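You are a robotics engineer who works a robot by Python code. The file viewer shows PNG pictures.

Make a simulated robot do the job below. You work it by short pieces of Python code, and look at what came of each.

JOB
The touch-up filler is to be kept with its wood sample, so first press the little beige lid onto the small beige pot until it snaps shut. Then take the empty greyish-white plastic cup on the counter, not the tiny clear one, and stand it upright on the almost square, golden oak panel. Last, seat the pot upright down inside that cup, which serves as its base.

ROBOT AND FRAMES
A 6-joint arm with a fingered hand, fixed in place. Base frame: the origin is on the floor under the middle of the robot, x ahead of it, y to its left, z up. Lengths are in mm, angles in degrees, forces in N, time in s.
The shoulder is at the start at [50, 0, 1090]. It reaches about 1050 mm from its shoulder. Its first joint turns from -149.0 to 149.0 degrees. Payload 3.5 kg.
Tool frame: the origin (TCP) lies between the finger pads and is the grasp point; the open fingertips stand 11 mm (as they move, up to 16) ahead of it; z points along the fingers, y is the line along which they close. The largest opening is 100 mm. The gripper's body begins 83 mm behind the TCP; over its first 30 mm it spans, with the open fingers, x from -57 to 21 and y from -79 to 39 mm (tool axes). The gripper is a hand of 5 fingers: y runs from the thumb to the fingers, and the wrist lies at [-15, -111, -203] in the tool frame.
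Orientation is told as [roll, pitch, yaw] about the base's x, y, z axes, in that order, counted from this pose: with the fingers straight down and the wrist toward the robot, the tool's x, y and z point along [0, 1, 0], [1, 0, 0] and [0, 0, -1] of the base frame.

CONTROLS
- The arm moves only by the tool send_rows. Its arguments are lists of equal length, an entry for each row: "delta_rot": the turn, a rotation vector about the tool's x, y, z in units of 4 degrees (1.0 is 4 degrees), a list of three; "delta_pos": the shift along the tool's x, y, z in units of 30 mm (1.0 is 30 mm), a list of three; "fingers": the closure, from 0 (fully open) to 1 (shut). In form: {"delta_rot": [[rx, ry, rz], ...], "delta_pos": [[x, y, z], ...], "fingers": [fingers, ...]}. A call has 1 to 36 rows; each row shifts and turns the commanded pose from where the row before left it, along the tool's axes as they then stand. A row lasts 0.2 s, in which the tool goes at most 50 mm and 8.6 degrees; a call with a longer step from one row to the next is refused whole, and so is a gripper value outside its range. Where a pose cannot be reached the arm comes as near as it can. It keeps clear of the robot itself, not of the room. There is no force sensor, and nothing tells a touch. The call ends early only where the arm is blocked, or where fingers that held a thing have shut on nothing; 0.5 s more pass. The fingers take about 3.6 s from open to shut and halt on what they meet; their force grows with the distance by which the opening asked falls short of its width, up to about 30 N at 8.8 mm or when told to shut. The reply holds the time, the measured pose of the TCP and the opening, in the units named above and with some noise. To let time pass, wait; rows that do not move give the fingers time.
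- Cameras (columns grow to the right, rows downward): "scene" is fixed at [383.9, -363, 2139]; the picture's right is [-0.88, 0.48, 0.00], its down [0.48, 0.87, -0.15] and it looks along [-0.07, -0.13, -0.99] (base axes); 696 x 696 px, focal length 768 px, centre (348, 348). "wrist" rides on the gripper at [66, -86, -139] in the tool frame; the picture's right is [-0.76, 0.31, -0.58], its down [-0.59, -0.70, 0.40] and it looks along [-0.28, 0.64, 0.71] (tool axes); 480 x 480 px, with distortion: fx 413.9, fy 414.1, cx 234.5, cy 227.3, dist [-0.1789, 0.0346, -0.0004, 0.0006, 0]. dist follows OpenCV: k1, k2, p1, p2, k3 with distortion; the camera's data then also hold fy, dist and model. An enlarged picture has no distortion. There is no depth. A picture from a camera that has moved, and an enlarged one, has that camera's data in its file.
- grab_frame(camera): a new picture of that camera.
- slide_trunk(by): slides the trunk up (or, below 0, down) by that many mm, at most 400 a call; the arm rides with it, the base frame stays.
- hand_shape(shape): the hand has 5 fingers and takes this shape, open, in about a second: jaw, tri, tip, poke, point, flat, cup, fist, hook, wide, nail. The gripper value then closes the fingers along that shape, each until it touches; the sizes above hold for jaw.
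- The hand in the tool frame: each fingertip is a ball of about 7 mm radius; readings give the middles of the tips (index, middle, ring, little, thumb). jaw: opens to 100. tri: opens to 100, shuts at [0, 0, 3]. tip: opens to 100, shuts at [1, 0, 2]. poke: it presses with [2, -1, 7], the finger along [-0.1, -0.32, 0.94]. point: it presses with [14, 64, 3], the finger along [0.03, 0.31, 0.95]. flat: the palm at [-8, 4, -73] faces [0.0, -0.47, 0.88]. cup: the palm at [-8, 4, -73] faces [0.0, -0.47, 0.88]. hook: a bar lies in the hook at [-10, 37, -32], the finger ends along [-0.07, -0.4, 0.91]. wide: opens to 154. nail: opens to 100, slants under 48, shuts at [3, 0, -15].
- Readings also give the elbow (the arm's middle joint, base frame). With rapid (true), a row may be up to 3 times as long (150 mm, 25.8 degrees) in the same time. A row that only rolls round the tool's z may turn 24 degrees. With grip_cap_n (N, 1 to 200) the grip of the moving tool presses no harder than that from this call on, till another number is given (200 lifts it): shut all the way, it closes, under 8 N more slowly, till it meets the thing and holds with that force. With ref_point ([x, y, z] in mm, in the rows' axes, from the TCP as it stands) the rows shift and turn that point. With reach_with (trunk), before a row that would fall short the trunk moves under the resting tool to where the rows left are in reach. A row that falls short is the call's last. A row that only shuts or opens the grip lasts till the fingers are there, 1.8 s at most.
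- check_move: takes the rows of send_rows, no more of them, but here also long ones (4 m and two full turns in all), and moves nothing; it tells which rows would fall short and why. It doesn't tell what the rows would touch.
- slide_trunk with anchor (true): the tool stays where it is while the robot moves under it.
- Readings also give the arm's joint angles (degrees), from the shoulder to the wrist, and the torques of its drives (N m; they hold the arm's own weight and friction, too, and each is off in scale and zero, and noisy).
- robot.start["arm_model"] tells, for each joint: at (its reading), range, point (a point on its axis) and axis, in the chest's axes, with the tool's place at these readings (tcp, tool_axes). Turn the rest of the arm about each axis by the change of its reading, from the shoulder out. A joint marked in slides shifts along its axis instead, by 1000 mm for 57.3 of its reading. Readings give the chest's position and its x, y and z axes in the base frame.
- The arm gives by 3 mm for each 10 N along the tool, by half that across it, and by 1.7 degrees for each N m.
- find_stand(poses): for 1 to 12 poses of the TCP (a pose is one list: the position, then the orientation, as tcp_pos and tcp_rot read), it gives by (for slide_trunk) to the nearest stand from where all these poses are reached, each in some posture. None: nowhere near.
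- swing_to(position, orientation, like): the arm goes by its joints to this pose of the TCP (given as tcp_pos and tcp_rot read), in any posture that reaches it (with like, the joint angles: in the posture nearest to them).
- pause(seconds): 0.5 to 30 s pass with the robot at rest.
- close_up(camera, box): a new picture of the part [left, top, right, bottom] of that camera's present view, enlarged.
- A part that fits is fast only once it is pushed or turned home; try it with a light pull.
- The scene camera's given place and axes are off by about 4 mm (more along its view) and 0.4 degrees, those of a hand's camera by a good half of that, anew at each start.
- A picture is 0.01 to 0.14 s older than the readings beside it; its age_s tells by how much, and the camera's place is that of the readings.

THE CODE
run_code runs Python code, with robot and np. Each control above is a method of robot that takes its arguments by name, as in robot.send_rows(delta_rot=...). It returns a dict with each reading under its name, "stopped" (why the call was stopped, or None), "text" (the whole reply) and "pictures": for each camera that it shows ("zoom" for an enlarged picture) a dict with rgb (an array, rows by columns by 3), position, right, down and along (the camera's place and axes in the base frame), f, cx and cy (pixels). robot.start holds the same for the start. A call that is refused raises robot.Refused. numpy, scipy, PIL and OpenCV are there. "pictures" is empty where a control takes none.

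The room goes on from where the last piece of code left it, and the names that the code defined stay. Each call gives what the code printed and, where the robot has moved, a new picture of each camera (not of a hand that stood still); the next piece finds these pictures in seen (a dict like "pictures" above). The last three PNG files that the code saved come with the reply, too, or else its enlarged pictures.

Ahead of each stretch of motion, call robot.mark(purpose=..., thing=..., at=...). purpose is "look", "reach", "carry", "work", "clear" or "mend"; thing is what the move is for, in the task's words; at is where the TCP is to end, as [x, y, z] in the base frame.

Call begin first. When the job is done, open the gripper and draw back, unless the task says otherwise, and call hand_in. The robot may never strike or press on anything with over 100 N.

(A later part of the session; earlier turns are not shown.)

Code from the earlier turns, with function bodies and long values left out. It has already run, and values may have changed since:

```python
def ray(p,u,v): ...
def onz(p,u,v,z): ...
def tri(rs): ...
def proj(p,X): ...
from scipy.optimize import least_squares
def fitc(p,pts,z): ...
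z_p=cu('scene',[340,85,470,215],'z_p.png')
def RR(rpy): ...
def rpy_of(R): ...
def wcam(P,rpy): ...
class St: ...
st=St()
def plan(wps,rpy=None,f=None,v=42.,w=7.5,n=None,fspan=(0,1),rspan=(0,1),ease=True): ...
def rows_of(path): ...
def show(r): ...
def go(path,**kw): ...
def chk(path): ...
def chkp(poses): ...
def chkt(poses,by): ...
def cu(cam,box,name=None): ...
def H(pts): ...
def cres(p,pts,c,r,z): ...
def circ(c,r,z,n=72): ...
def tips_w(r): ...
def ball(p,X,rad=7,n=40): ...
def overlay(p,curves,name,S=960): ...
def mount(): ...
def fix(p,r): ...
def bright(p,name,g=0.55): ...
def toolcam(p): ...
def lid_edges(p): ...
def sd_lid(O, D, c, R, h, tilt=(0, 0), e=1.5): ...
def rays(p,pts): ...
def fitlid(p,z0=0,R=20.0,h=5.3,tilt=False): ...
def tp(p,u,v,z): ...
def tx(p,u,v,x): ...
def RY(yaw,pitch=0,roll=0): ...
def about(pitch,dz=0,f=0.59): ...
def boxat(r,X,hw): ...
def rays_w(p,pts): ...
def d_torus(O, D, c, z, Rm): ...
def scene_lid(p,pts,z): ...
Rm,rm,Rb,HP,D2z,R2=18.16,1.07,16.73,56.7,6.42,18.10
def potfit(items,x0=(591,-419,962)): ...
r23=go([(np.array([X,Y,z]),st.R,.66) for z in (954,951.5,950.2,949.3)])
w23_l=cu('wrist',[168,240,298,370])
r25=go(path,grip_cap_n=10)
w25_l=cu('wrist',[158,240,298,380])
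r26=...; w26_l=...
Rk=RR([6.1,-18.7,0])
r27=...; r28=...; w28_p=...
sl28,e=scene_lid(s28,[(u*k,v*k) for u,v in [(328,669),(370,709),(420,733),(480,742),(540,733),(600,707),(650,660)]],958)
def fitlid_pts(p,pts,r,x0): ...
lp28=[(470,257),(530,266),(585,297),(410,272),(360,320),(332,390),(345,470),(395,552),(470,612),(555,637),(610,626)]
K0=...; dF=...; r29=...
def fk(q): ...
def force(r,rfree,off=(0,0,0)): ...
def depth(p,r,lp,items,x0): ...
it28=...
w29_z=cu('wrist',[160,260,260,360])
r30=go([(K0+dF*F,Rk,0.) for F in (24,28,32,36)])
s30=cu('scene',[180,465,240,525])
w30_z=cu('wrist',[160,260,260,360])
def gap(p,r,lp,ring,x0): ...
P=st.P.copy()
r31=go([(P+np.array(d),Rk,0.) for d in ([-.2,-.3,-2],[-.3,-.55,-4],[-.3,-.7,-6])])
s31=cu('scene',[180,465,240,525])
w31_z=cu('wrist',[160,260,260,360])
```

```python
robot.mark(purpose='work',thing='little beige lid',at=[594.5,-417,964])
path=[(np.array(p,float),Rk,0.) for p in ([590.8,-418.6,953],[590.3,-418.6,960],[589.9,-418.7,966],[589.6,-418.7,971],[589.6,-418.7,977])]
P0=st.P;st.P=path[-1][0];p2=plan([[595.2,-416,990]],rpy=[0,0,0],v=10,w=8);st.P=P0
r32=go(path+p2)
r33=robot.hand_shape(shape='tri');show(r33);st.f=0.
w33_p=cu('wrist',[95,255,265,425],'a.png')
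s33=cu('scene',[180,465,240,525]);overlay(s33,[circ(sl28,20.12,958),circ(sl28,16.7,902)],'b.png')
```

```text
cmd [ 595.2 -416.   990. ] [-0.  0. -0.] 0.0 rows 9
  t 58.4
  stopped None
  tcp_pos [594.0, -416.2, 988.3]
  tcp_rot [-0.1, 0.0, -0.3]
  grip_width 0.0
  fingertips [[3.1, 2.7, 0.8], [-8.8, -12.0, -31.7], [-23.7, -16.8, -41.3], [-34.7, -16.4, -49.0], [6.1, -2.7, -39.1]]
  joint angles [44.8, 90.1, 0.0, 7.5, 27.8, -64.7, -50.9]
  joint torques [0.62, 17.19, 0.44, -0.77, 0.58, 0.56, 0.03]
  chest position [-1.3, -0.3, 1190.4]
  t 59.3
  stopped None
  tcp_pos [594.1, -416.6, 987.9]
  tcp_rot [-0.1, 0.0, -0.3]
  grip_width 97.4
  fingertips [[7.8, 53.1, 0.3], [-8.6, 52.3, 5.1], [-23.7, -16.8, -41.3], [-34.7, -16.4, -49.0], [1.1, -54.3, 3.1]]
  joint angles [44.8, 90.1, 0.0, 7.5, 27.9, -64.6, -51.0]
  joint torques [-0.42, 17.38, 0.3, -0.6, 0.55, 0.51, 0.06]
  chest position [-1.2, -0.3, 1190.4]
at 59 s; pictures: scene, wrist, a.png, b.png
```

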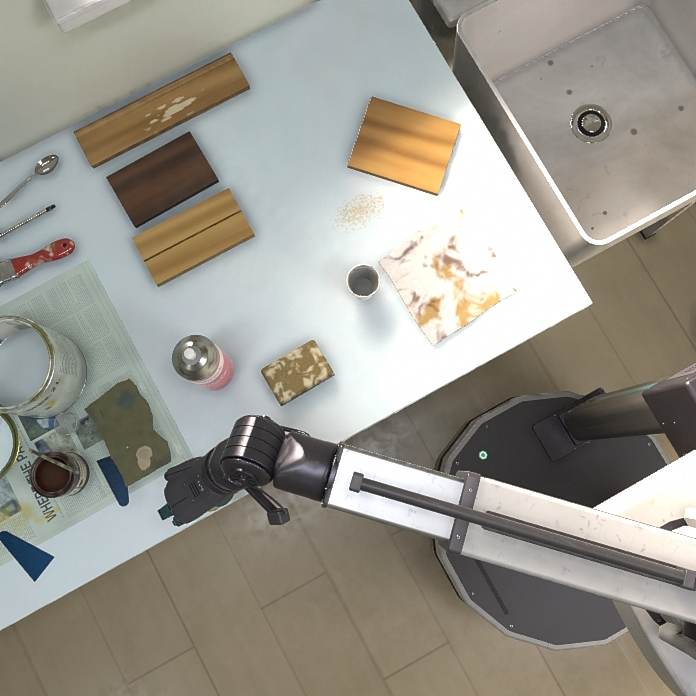

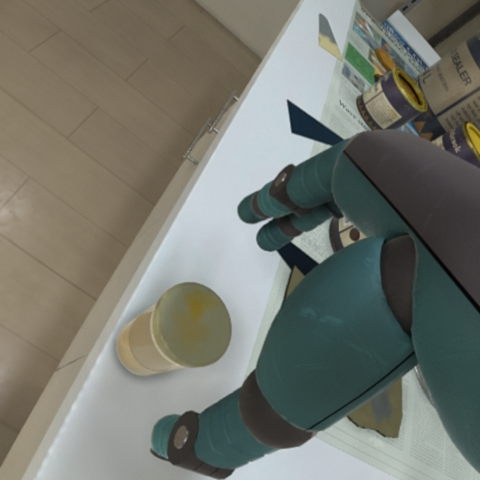

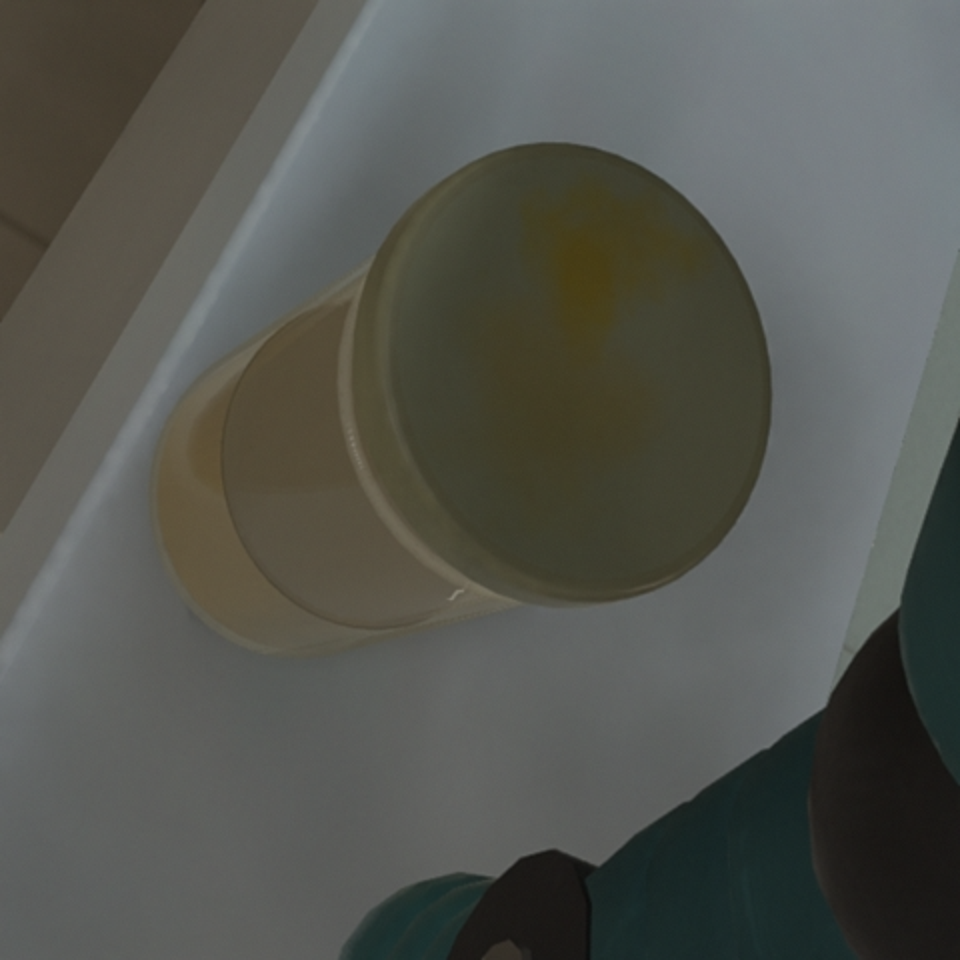

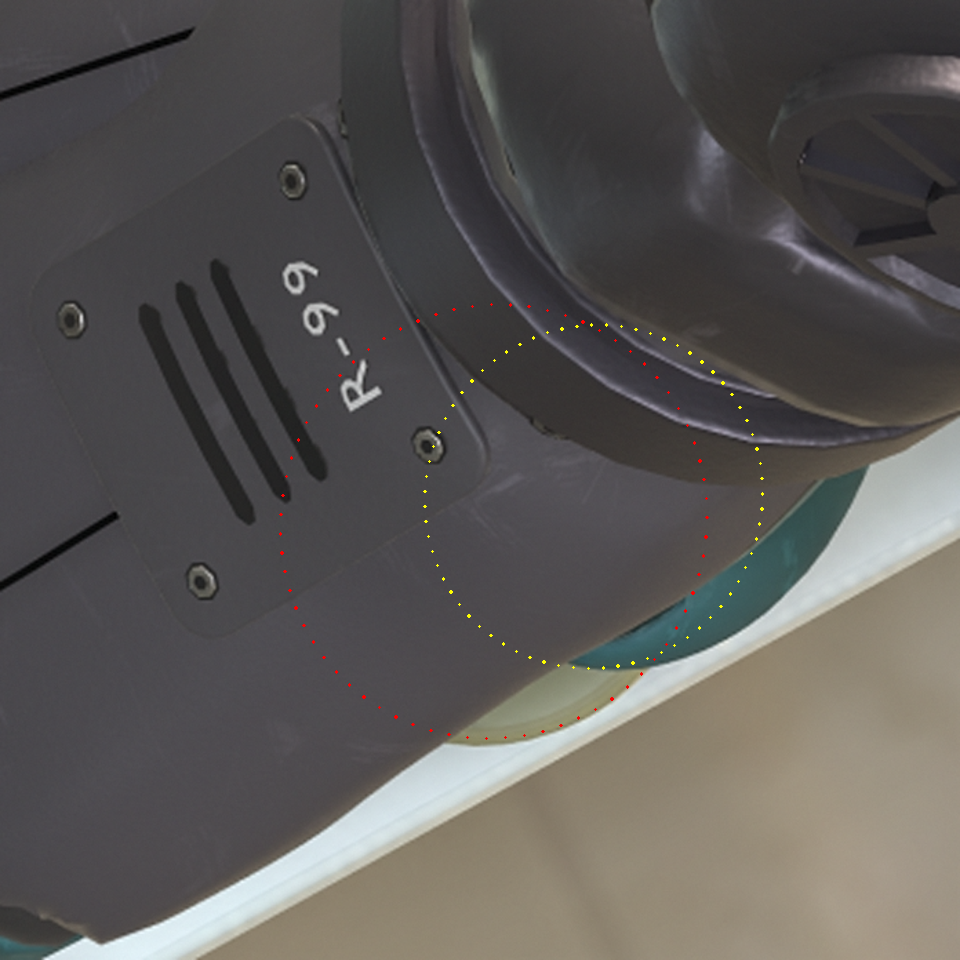

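```python
lp33=[(553,142),(615,154),(680,192),(735,265),(765,340),(772,400),(755,490),(700,562),(640,596),(555,607),(480,587),(420,538),(372,460),(353,370),(370,268),(410,208),(470,162)]
x33=fitlid_pts(w33_p,lp33,r33,[0,-1,28])
d=RR(r33['tcp_rot'])@(x33-[-1.3,-1.4,3.3]);G=st.P+d;print(d,G)
if np.linalg.norm(d[:2])<4 and -28<d[2]<-20:
    p=plan([G],n=9,f=0.52)
    p=[(P,R_,min(.52,0.06*(i+1))) for i,(P,R_,_) in enumerate(p)]
    r34=go(p+[(G,st.R,.58),(G,st.R,.66),(G,st.R,.66),(G,st.R,.66),(G,st.R,.66)],grip_cap_n=3)
    w34_p=cu('wrist',[115,240,285,410],'a.png')
    w34_l=cu('wrist',[165,255,285,375]);bright(w34_l,'b.png',.7)
```

```text
lid in tool [-0.66 -0.97 27.74] 0.25
[  0.44   0.6  -24.45] [ 595.64 -415.4   965.55]
cmd [ 595.64 -415.4   965.55] [-0.  0. -0.] 0.66 rows 14
  t 63.4
  stopped None
  tcp_pos [594.2, -415.8, 964.3]
  tcp_rot [-0.1, 0.0, -0.3]
  grip_width 35.5
  fingertips [[8.8, 23.7, 3.8], [-8.8, 25.2, 4.6], [-24.1, -18.9, -46.8], [-32.9, -16.6, -55.6], [-0.3, -26.2, 3.0]]
  joint angles [44.7, 87.8, 0.0, 7.5, 28.4, -62.5, -52.0]
  joint torques [0.4, 17.32, 0.04, -1.73, 0.47, 0.49, 0.08]
  chest position [-1.2, -0.2, 1190.5]
at 63 s; pictures: scene, wrist, a.png, b.png
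```

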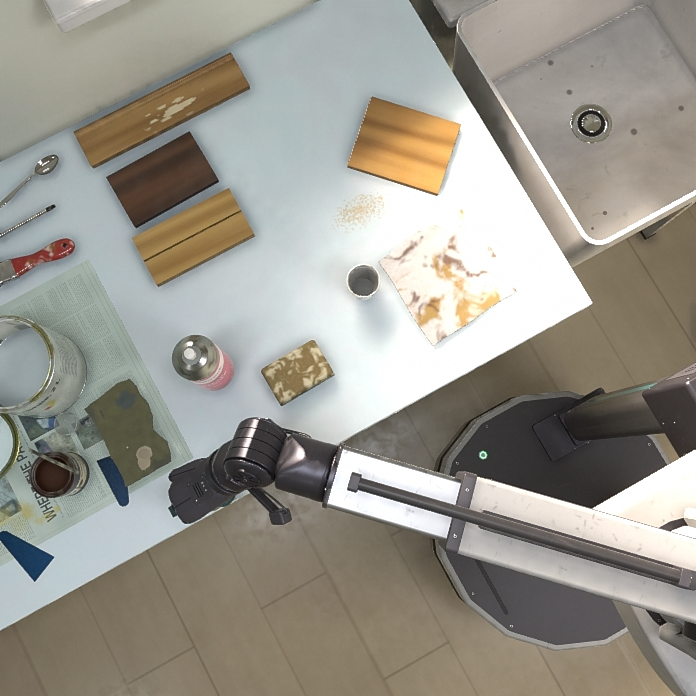

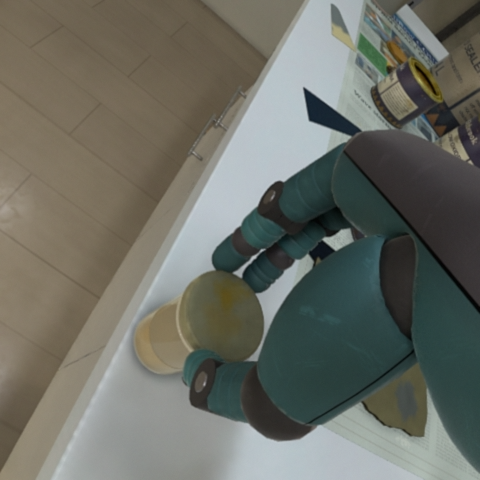

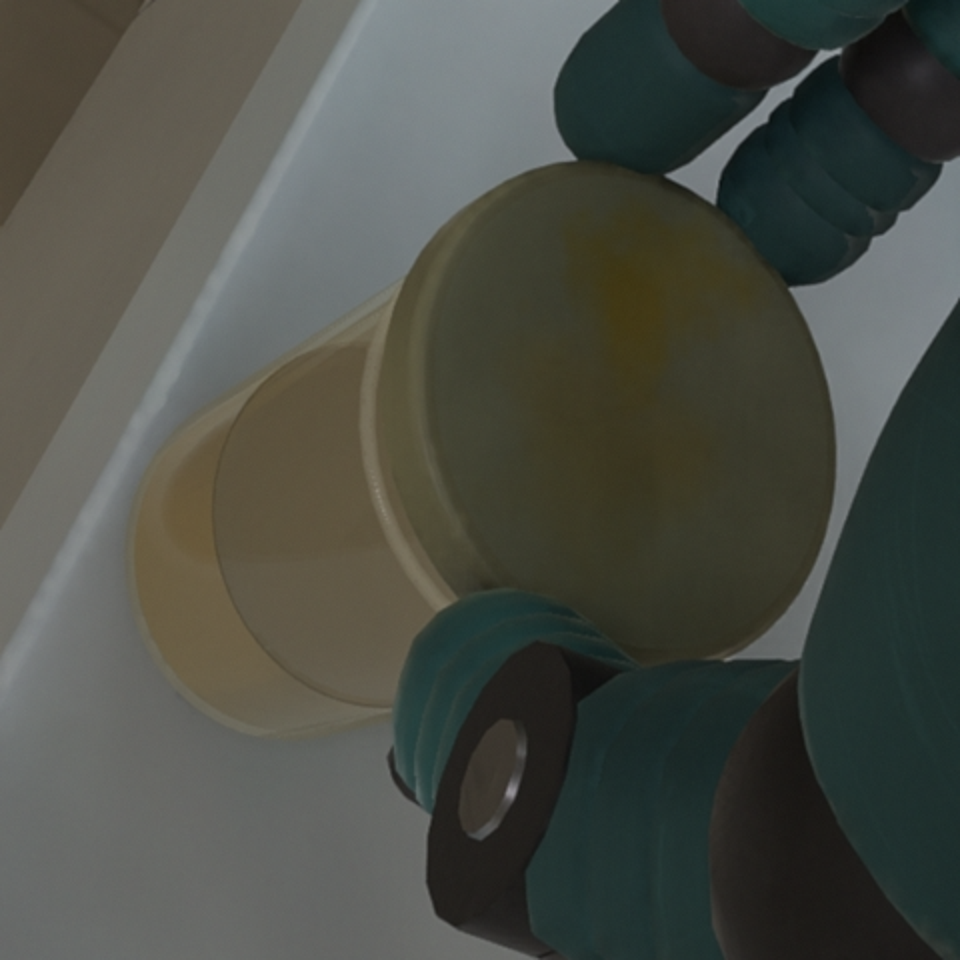

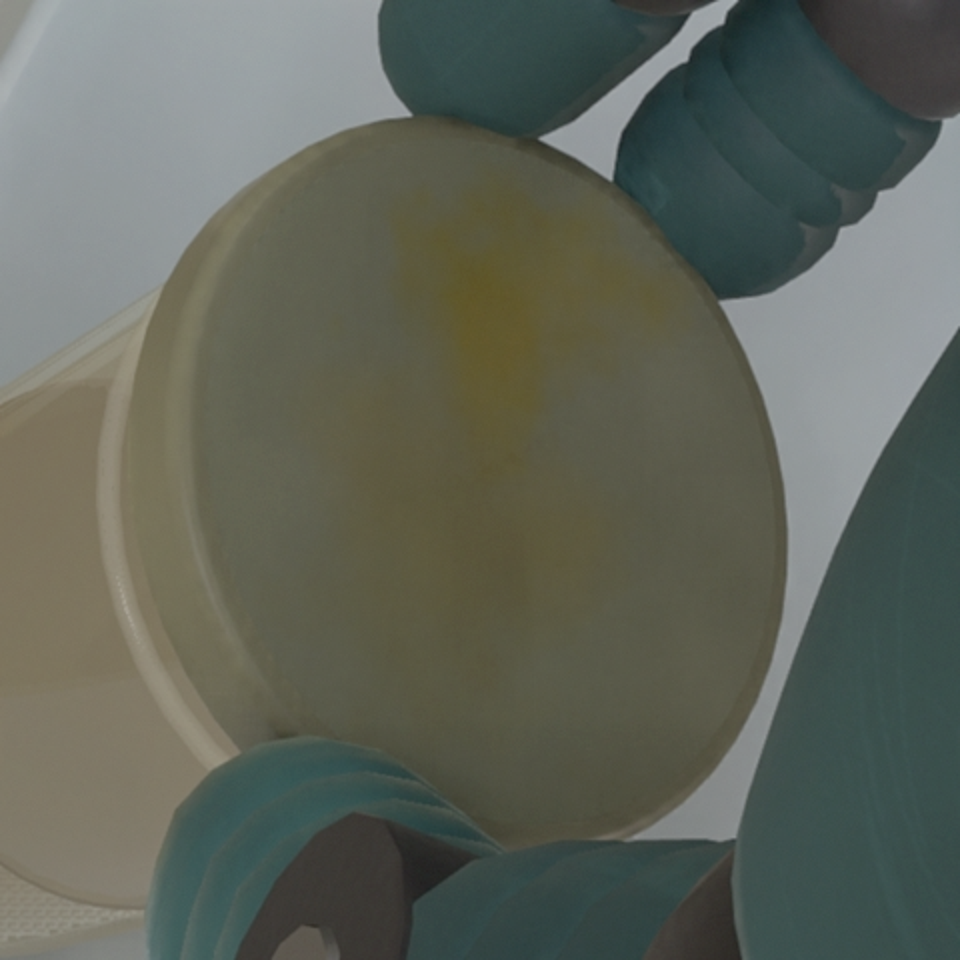

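```python
robot.mark(purpose='work',thing='little beige lid',at=[594,-416,968.5])
r35=go([(G+[0,0,z],st.R,.66) for z in (1.5,3,4.5)])
w35_p=cu('wrist',[115,240,285,410],'a.png')
w35_l=cu('wrist',[165,255,285,375]);bright(w35_l,'b.png',.7)
```

```text
cmd [ 595.64 -415.4   970.05] [-0.  0. -0.] 0.66 rows 3
  t 64.2
  stopped None
  tcp_pos [594.2, -416.3, 969.0]
  tcp_rot [-0.1, 0.0, -0.3]
  grip_width 35.4
  fingertips [[8.8, 23.7, 3.8], [-8.8, 25.2, 4.6], [-23.6, -18.9, -47.8], [-32.9, -16.6, -55.6], [-0.3, -26.2, 3.0]]
  joint angles [44.7, 88.2, 0.0, 7.5, 28.3, -62.9, -51.9]
  joint torques [0.57, 17.63, 0.15, -1.09, 0.52, 0.35, 0.03]
  chest position [-1.2, -0.2, 1190.4]
at 64 s; pictures: scene, wrist, a.png, b.png
```

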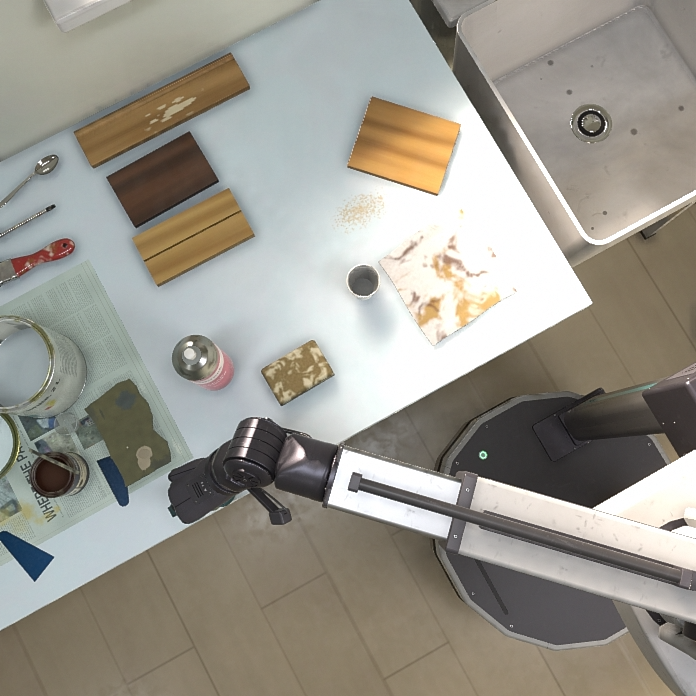

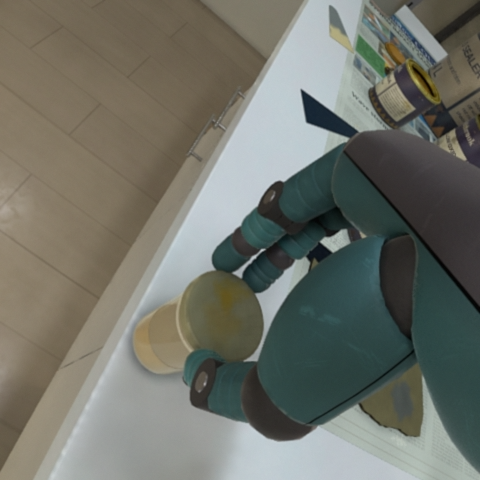

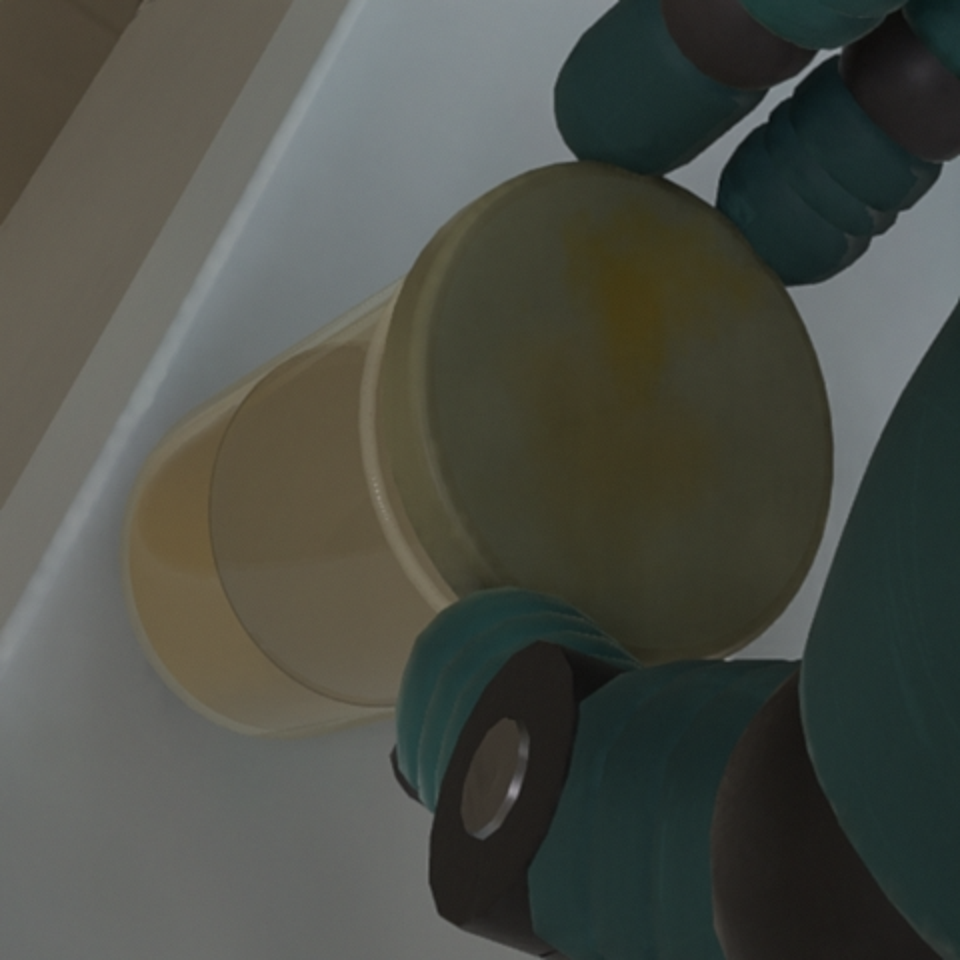

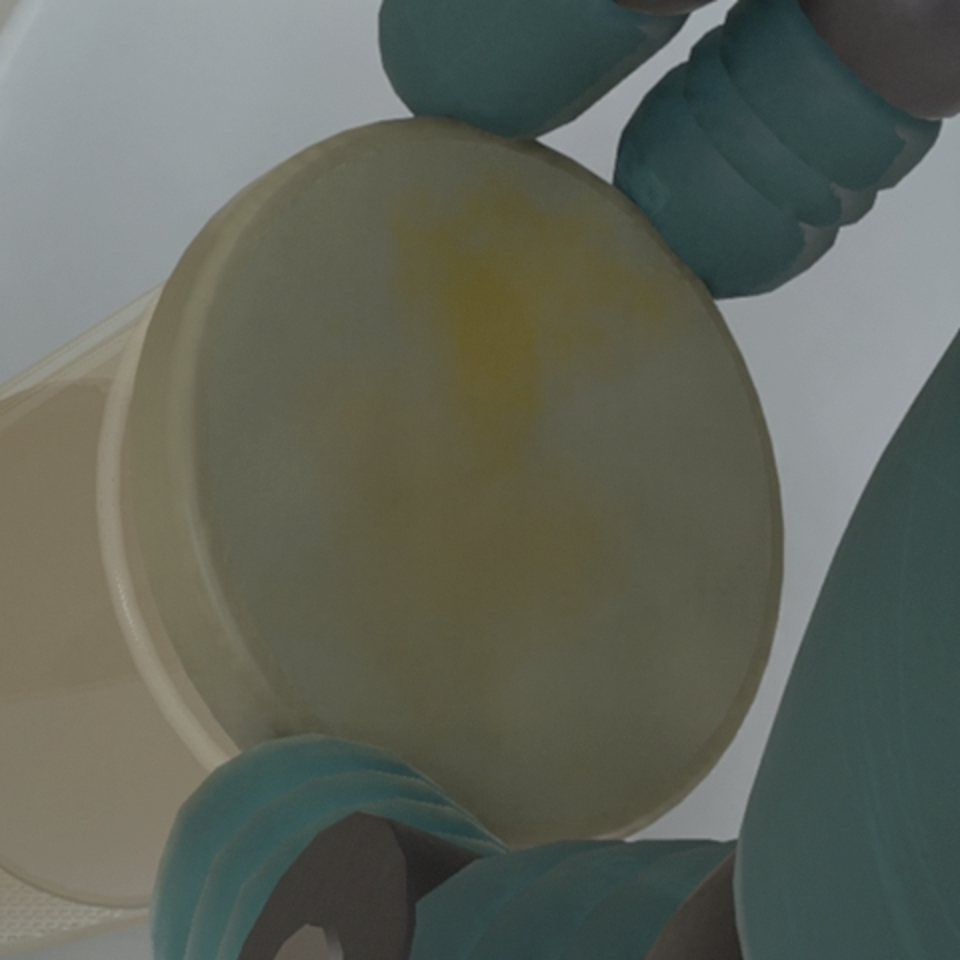

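```python
G2=G+[0,-4,0]
robot.mark(purpose='clear',thing='small beige pot',at=[594,-420,990])
path=[(G+[0,-2.5,3.2],st.R,.66),(G2+[0,0,1.2],st.R,.66),(G2+[0,0,-.3],st.R,.66),(G2+[0,0,-.3],st.R,.66),(G2+[0,0,-.3],st.R,.5)]
r36=go(path)
w36_p=cu('wrist',[115,240,285,410],'a.png')
robot.mark(purpose='reach',thing='greyish-white plastic cup',at=[230,-600,959])
p=plan([G2+[-1,0,16],G2+[-25,-2,33],[400,-458,1005],[229,-598.5,992]],rpy=[0,0,-35],f=0.33,v=46,rspan=(0.3,1),fspan=(0,.3))
p=[(G2+[0,0,7],st.R,.48)]+p
for P,_,f in p: print(P,round(f,2))
c=robot.check_move(**rows_of(p))['text'];print(c)
if c.startswith('every row') and r36['grip_width']>45:
    r37=go(p)
    w37_c=cu('wrist',[95,245,275,425],'b.png')
    s37=cu('scene',[180,462,240,522]);overlay(s37,[circ(sl28+[0,-4],20.12,958),circ(sl28+[0,-4],16.7,902)],'c.png')
```

```text
cmd [ 595.64 -419.4   965.25] [-0.  0. -0.] 0.5 rows 5
  t 66.5
  stopped None
  tcp_pos [594.8, -420.1, 964.8]
  tcp_rot [-0.1, 0.0, -0.3]
  grip_width 51.3
  fingertips [[8.5, 32.5, 4.5], [-9.0, 33.5, 3.3], [-23.5, -16.7, -41.0], [-33.3, -15.8, -50.5], [-0.2, -33.7, 2.8]]
  joint angles [44.9, 87.8, 0.0, 7.7, 28.5, -62.6, -52.3]
  joint torques [0.12, 17.48, 0.42, -1.84, 0.45, 0.43, 0.06]
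  chest position [-1.2, -0.3, 1190.4]
[ 595.64 -419.4   972.55] 0.48
[ 594.82 -419.4   980.13] 0.48
[ 573.09 -421.16  998.13] 0.44
[ 528.93 -426.96 1001.76] 0.39
[ 485.   -435.01 1003.7 ] 0.33
[ 441.5  -445.26 1004.7 ] 0.33
[ 398.79 -458.44 1005.  ] 0.33
[ 358.38 -477.41 1004.32] 0.33
[ 321.38 -502.39 1002.51] 0.33
[ 287.7  -531.62  999.77] 0.33
[ 257.01 -563.92  996.24] 0.33
[ 238.06 -586.76  993.49] 0.33
[ 229.  -598.5  992. ] 0.33
every row is in reach
fingertips at the last pose, as now bent (base frame): [[260.0, -610.0, 988.0], [250.0, -625.0, 988.0], [201.0, -608.0, 1033.0], [196.0, -617.0, 1042.0], [200.0, -579.0, 989.0]]
cmd [ 229.  -598.5  992. ] [  0.   0. -35.] 0.33 rows 13
  t 70.3
  stopped None
  tcp_pos [228.5, -597.7, 991.6]
  tcp_rot [0.1, -0.1, -34.8]
  grip_width 66.3
  fingertips [[8.6, 39.8, 4.4], [-8.8, 39.8, 4.8], [-23.5, -16.7, -41.0], [-33.5, -16.1, -48.9], [0.7, -41.2, 3.6]]
  joint angles [81.7, 90.4, 0.0, 4.1, 28.8, -66.0, -53.0]
  joint torques [0.19, 16.18, 0.18, -0.58, 0.39, 0.46, 0.08]
  chest position [-2.3, -0.7, 1190.5]
at 70 s; pictures: scene, wrist, a.png, b.png, c.png
```

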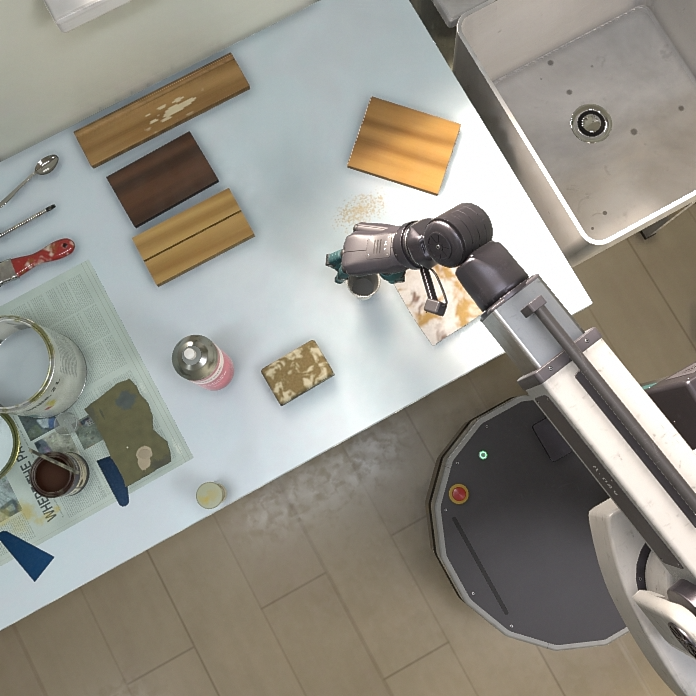

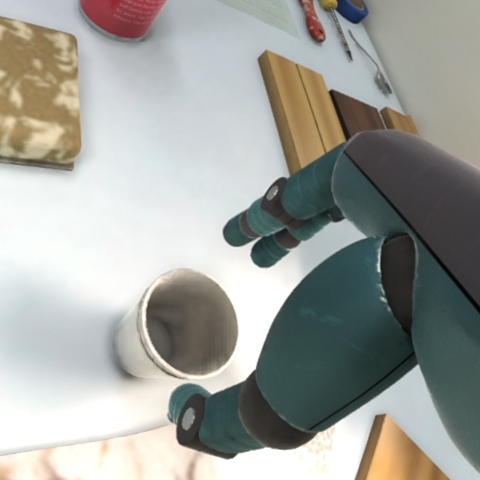

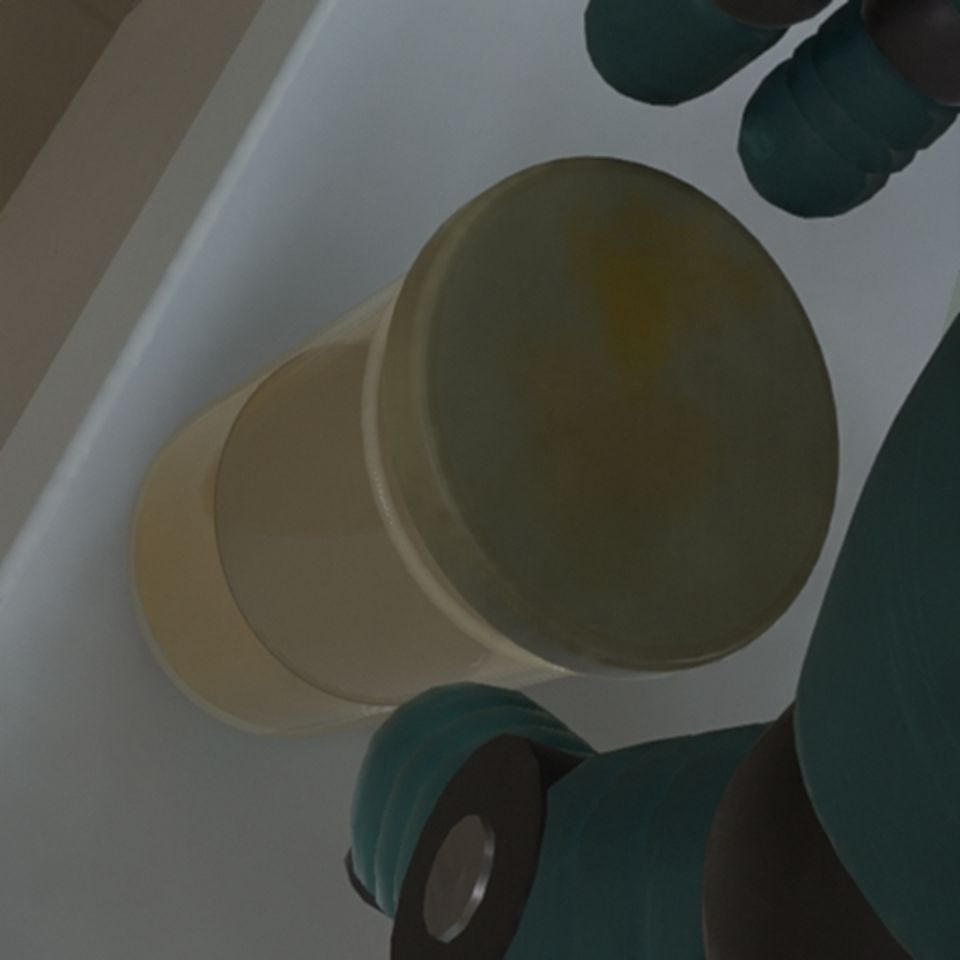

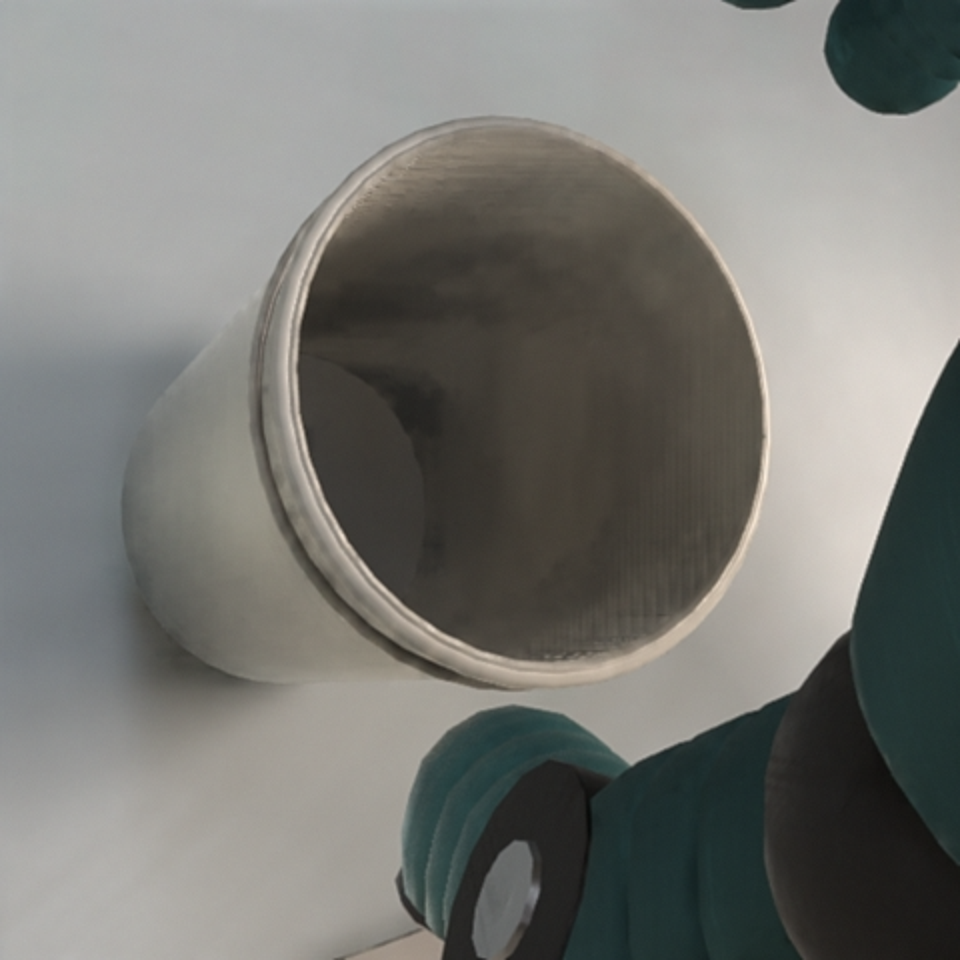

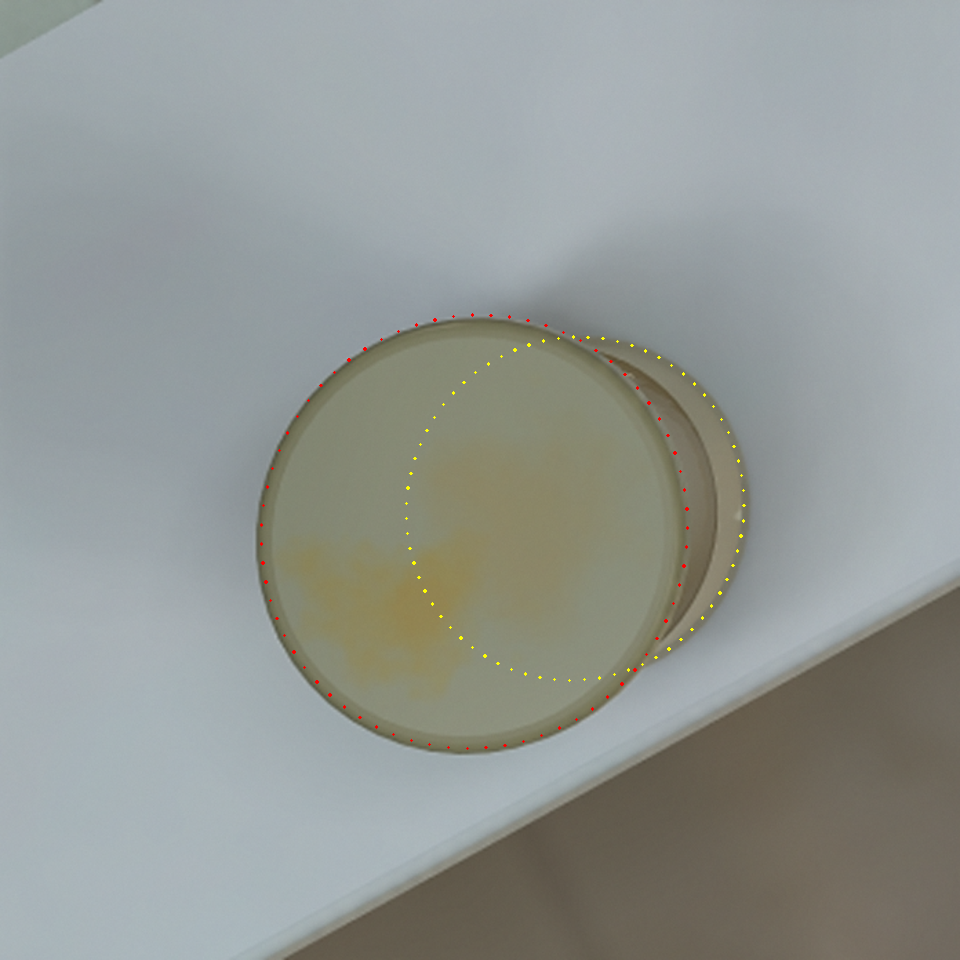

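```python
q=fix(w37_c,r37)
cro=H([(490,116),(570,128),(650,175),(720,255),(760,345),(770,425),(755,530),(715,608),(650,660),(560,687),(410,137),(335,192),(285,265),(262,400),(285,505),(340,597),(420,660)])
cri=H([(299,370),(315,470),(360,560),(440,631),(530,660),(600,655),(310,285)])
cb=H([(121,510),(135,585),(180,646),(245,680),(130,455)])
cf=H([(320,359),(375,393),(410,445),(424,510),(418,565)])
O,Do=rays_w(q,cro);_,Di=rays_w(q,cri);_,Db=rays_w(q,cb);_,Df=rays_w(q,cf)
for zb in (902.5,904.5,906.5):
    f=lambda x:np.r_[d_torus(O,Do,x[:2],x[2],x[3])-x[4],d_torus(O,Di,x[:2],x[2],x[3])+x[4],d_torus(O,Db,x[:2],zb+.7,x[5]-.7)-.7,d_torus(O,Df,x[:2],x[6],17.85)]
    o=least_squares(f,[229,-598,962,25.5,1.3,19,906]);print(zb,o.x,np.std(o.fun).round(2))
    if zb==904.5: xc=o.x
print('cup in tool',RR(r37['tcp_rot']).T@(xc[:3]-r37['tcp_pos']))
overlay(q,[circ(xc[:2],xc[3],xc[2]),circ(xc[:2],xc[5],905),circ(xc[:2],17.85,xc[6])],'a.png')
for a,b in [((40,429),(40,441.5)),((524,581),(522,595))]:
    B=onz(z_p,*b,901.6)
    print(B,min((np.linalg.norm(onz(z_p,*a,901.6+h)[:2]-B[:2]).round(2),h) for h in np.arange(5,25,.5)))
PC=np.mean([onz(z_p,*c,913) for c in [(168,60),(648,210),(524,581),(40,429)]],0);print('panel centre',PC)
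w37_n=cu('wrist',[345,390,435,480],'b.png')
```

```text
902.5 [ 229.13 -600.04  961.5    25.87    1.41   19.    904.18] 0.19
904.5 [ 228.84 -599.14  962.96   25.64    1.4    18.85  905.8 ] 0.18
906.5 [ 228.55 -598.24  964.42   25.42    1.39   18.7   907.45] 0.18
cup in tool [-1.04  1.05 28.64]
[ 146.62 -797.35  901.6 ] (np.float64(0.1), np.float64(10.0))
[  38.35 -680.38  901.6 ] (np.float64(0.79), np.float64(12.0))
panel centre [  45.42 -782.83  913.  ]
at 70 s; pictures: a.png, b.png
```

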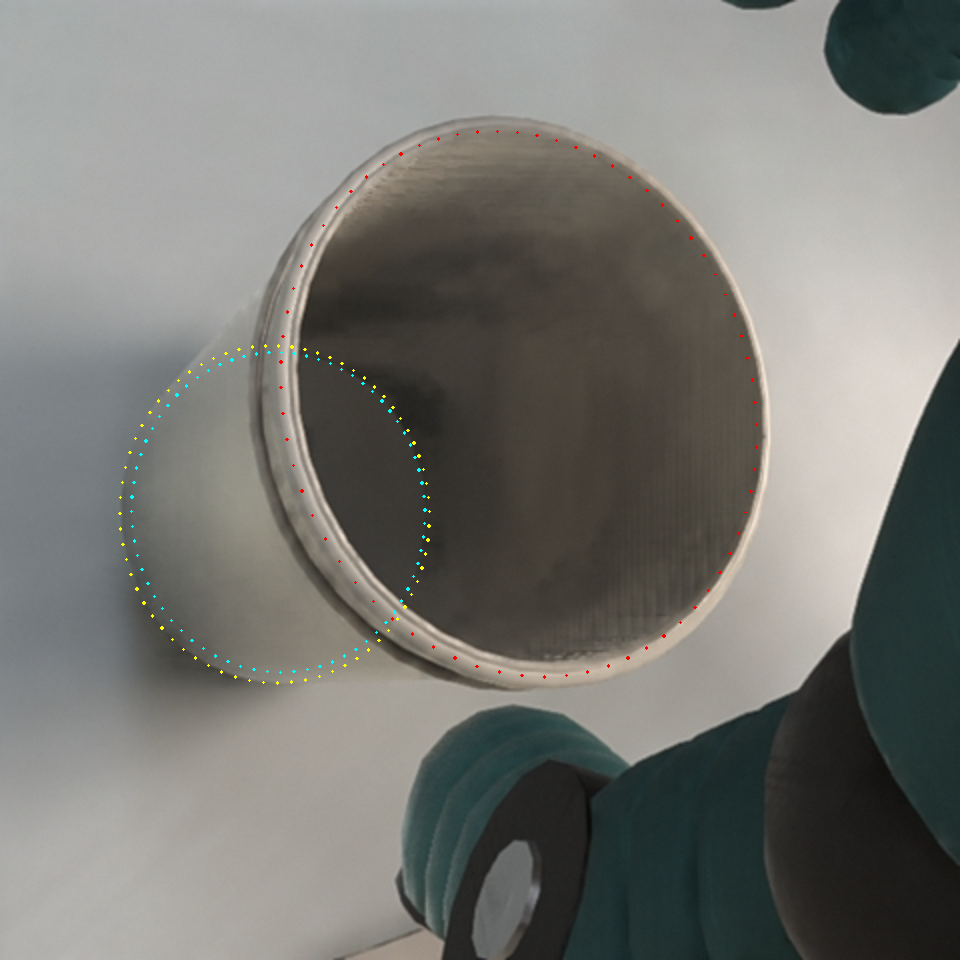

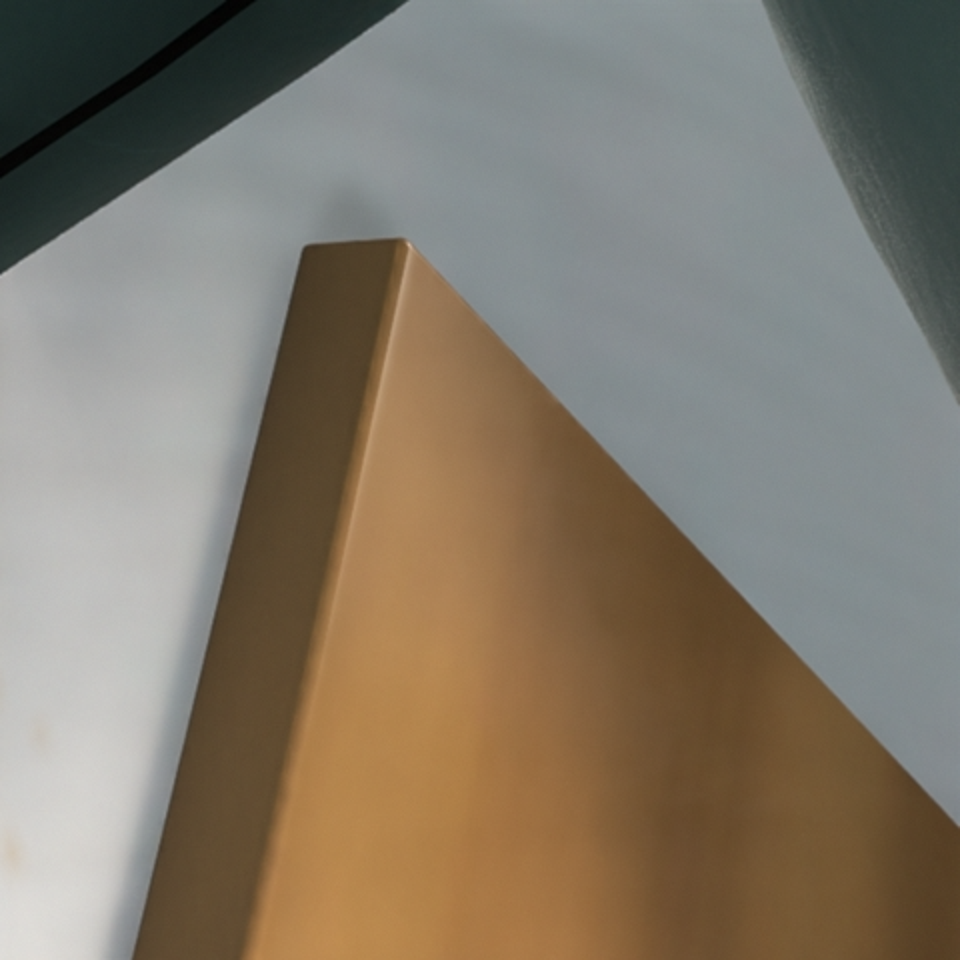

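```python
qn=fix(w37_n,r37);B=onz(qn,302/2,247/2,904.5)
print(B,min((np.linalg.norm(onz(qn,407/2,237/2,904.5+h)[:2]-B[:2]).round(2),h) for h in np.arange(5,25,.1)))
d=RR(r37['tcp_rot'])@np.array([0.26,2.45,33.5]);GC=st.P+d;print(GC)
robot.mark(purpose='reach',thing='greyish-white plastic cup',at=GC.round(1).tolist())
path=[(GC+[-.8,.5,27],st.R,.33),(GC+[0,0,17],st.R,.35),(GC+[0,0,7],st.R,.37),(GC+[0,0,2],st.R,.39),(GC,st.R,.44),(GC,st.R,.58),(GC,st.R,.58),(GC,st.R,.58),(GC,st.R,.58)]
r38=go(path,grip_cap_n=4)
w38_c=cu('wrist',[110,225,300,415],'a.png')
```

```text
[ 149.94 -794.46  904.5 ] (np.float64(0.23), np.float64(11.799999999999976))
[ 231.24 -599.67  958.5 ]
cmd [ 231.24 -599.67  958.5 ] [  0.   0. -35.] 0.58 rows 9
  t 73.2
  stopped None
  tcp_pos [229.9, -599.6, 958.2]
  tcp_rot [0.1, -0.1, -34.8]
  grip_width 43.5
  fingertips [[8.1, 27.0, 4.7], [-9.2, 26.4, 3.7], [-23.1, -19.1, -48.5], [-31.7, -16.9, -56.6], [0.7, -32.5, 2.2]]
  joint angles [81.5, 87.0, 0.0, 4.3, 29.5, -62.9, -54.7]
  joint torques [0.05, 16.1, 0.7, -1.82, 0.57, 0.34, 0.06]
  chest position [-2.2, -0.7, 1190.5]
at 73 s; pictures: scene, wrist, a.png
```

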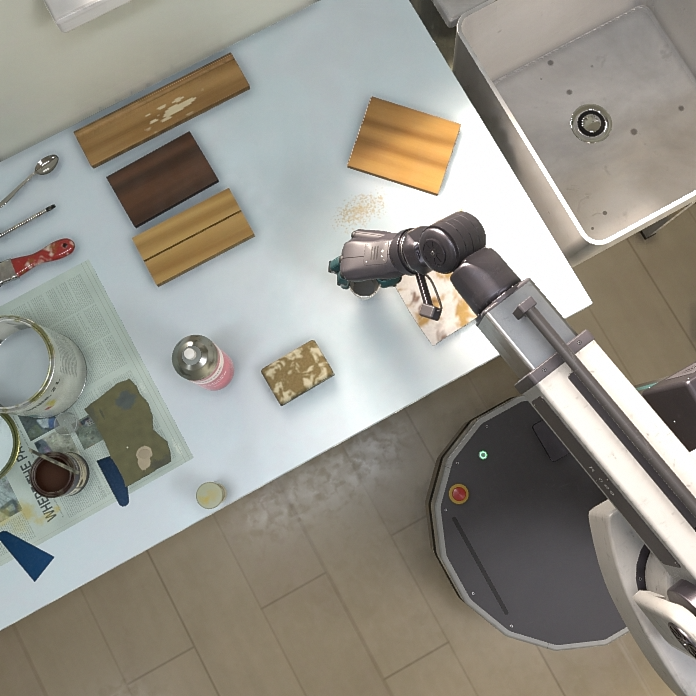

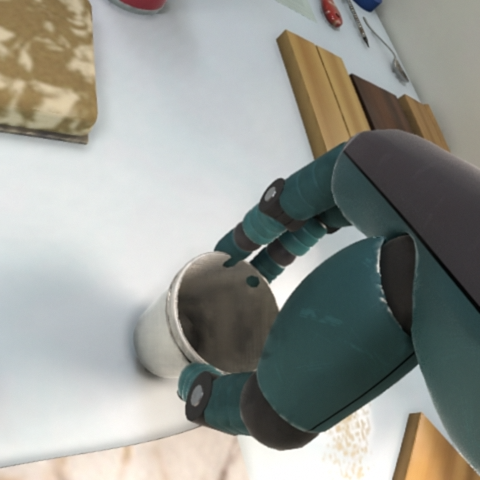

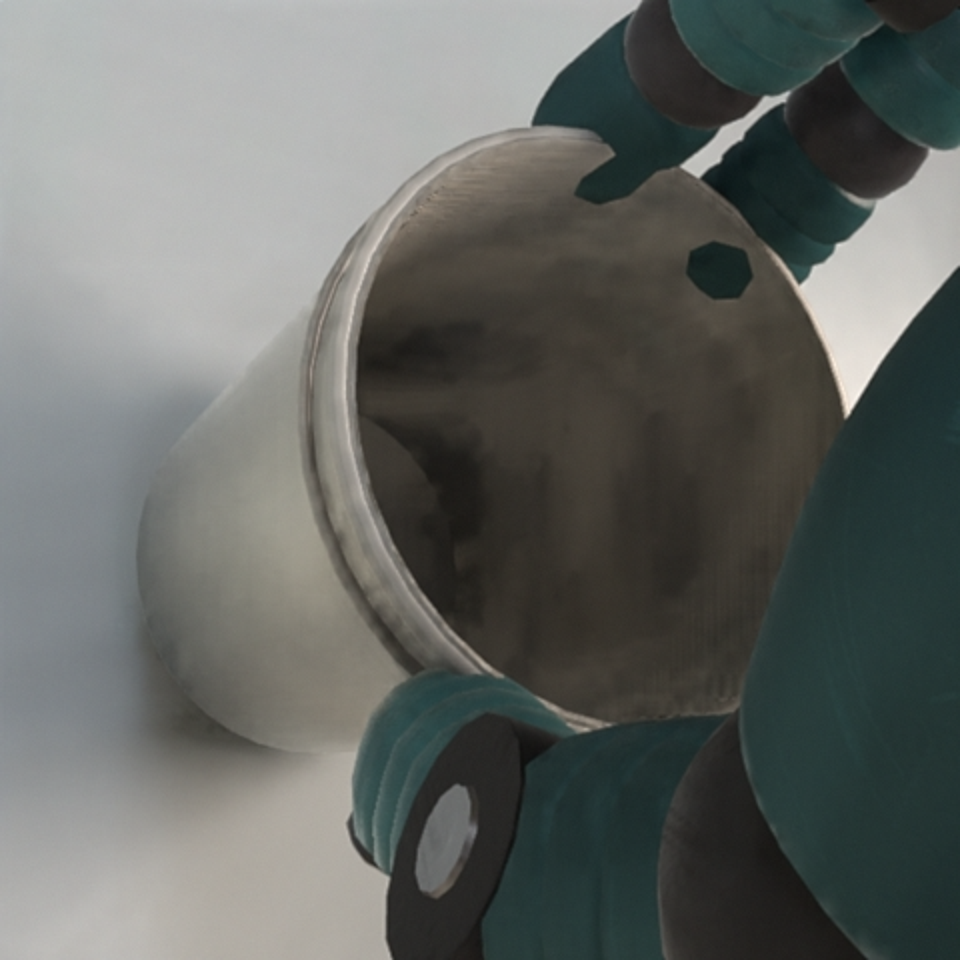

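```python
PCp=np.array([51,-781,GC[2]+12])
robot.mark(purpose='carry',thing='greyish-white plastic cup',at=PCp.tolist())
path=[(GC+[0,0,4],st.R,.58),(GC+[-1,-1,13],st.R,.58)]
P0=st.P;st.P=path[-1][0];p2=plan([GC+[-14,-14,29],GC+[-90,-90,36],PCp+[10,10,18],PCp+[0,0,7]],rpy=[0,0,-45],v=38);st.P=P0
c=robot.check_move(**rows_of(path+p2))['text'];print(c)
if c.startswith('every row'):
    r39=go(path+p2)
    w39_c=cu('wrist',[110,225,300,415],'a.png')
    s39=cu('scene',[340,80,470,210],'b.png')
```

```text
every row is in reach
fingertips at the last pose, as now bent (base frame): [[75.0, -794.0, 974.0], [63.0, -807.0, 974.0], [20.0, -784.0, 1027.0], [15.0, -792.0, 1035.0], [27.0, -759.0, 975.0]]
cmd [  51.  -781.   977.5] [  0.   0. -45.] 0.58 rows 11
  t 76.6
  stopped None
  tcp_pos [50.4, -781.5, 977.7]
  tcp_rot [-0.2, -0.3, -44.9]
  grip_width 41.8
  fingertips [[9.1, 28.4, 3.4], [-9.1, 28.1, 4.0], [-23.1, -17.9, -46.7], [-33.1, -16.7, -53.5], [0.7, -32.5, 2.2]]
  joint angles [97.0, 89.2, 0.0, 13.6, 31.0, -67.4, -58.7]
  joint torques [0.29, 20.41, 0.37, -0.79, 0.56, 0.27, -0.02]
  chest position [-2.7, -1.2, 1190.6]
at 77 s; pictures: scene, wrist, a.png, b.png
```

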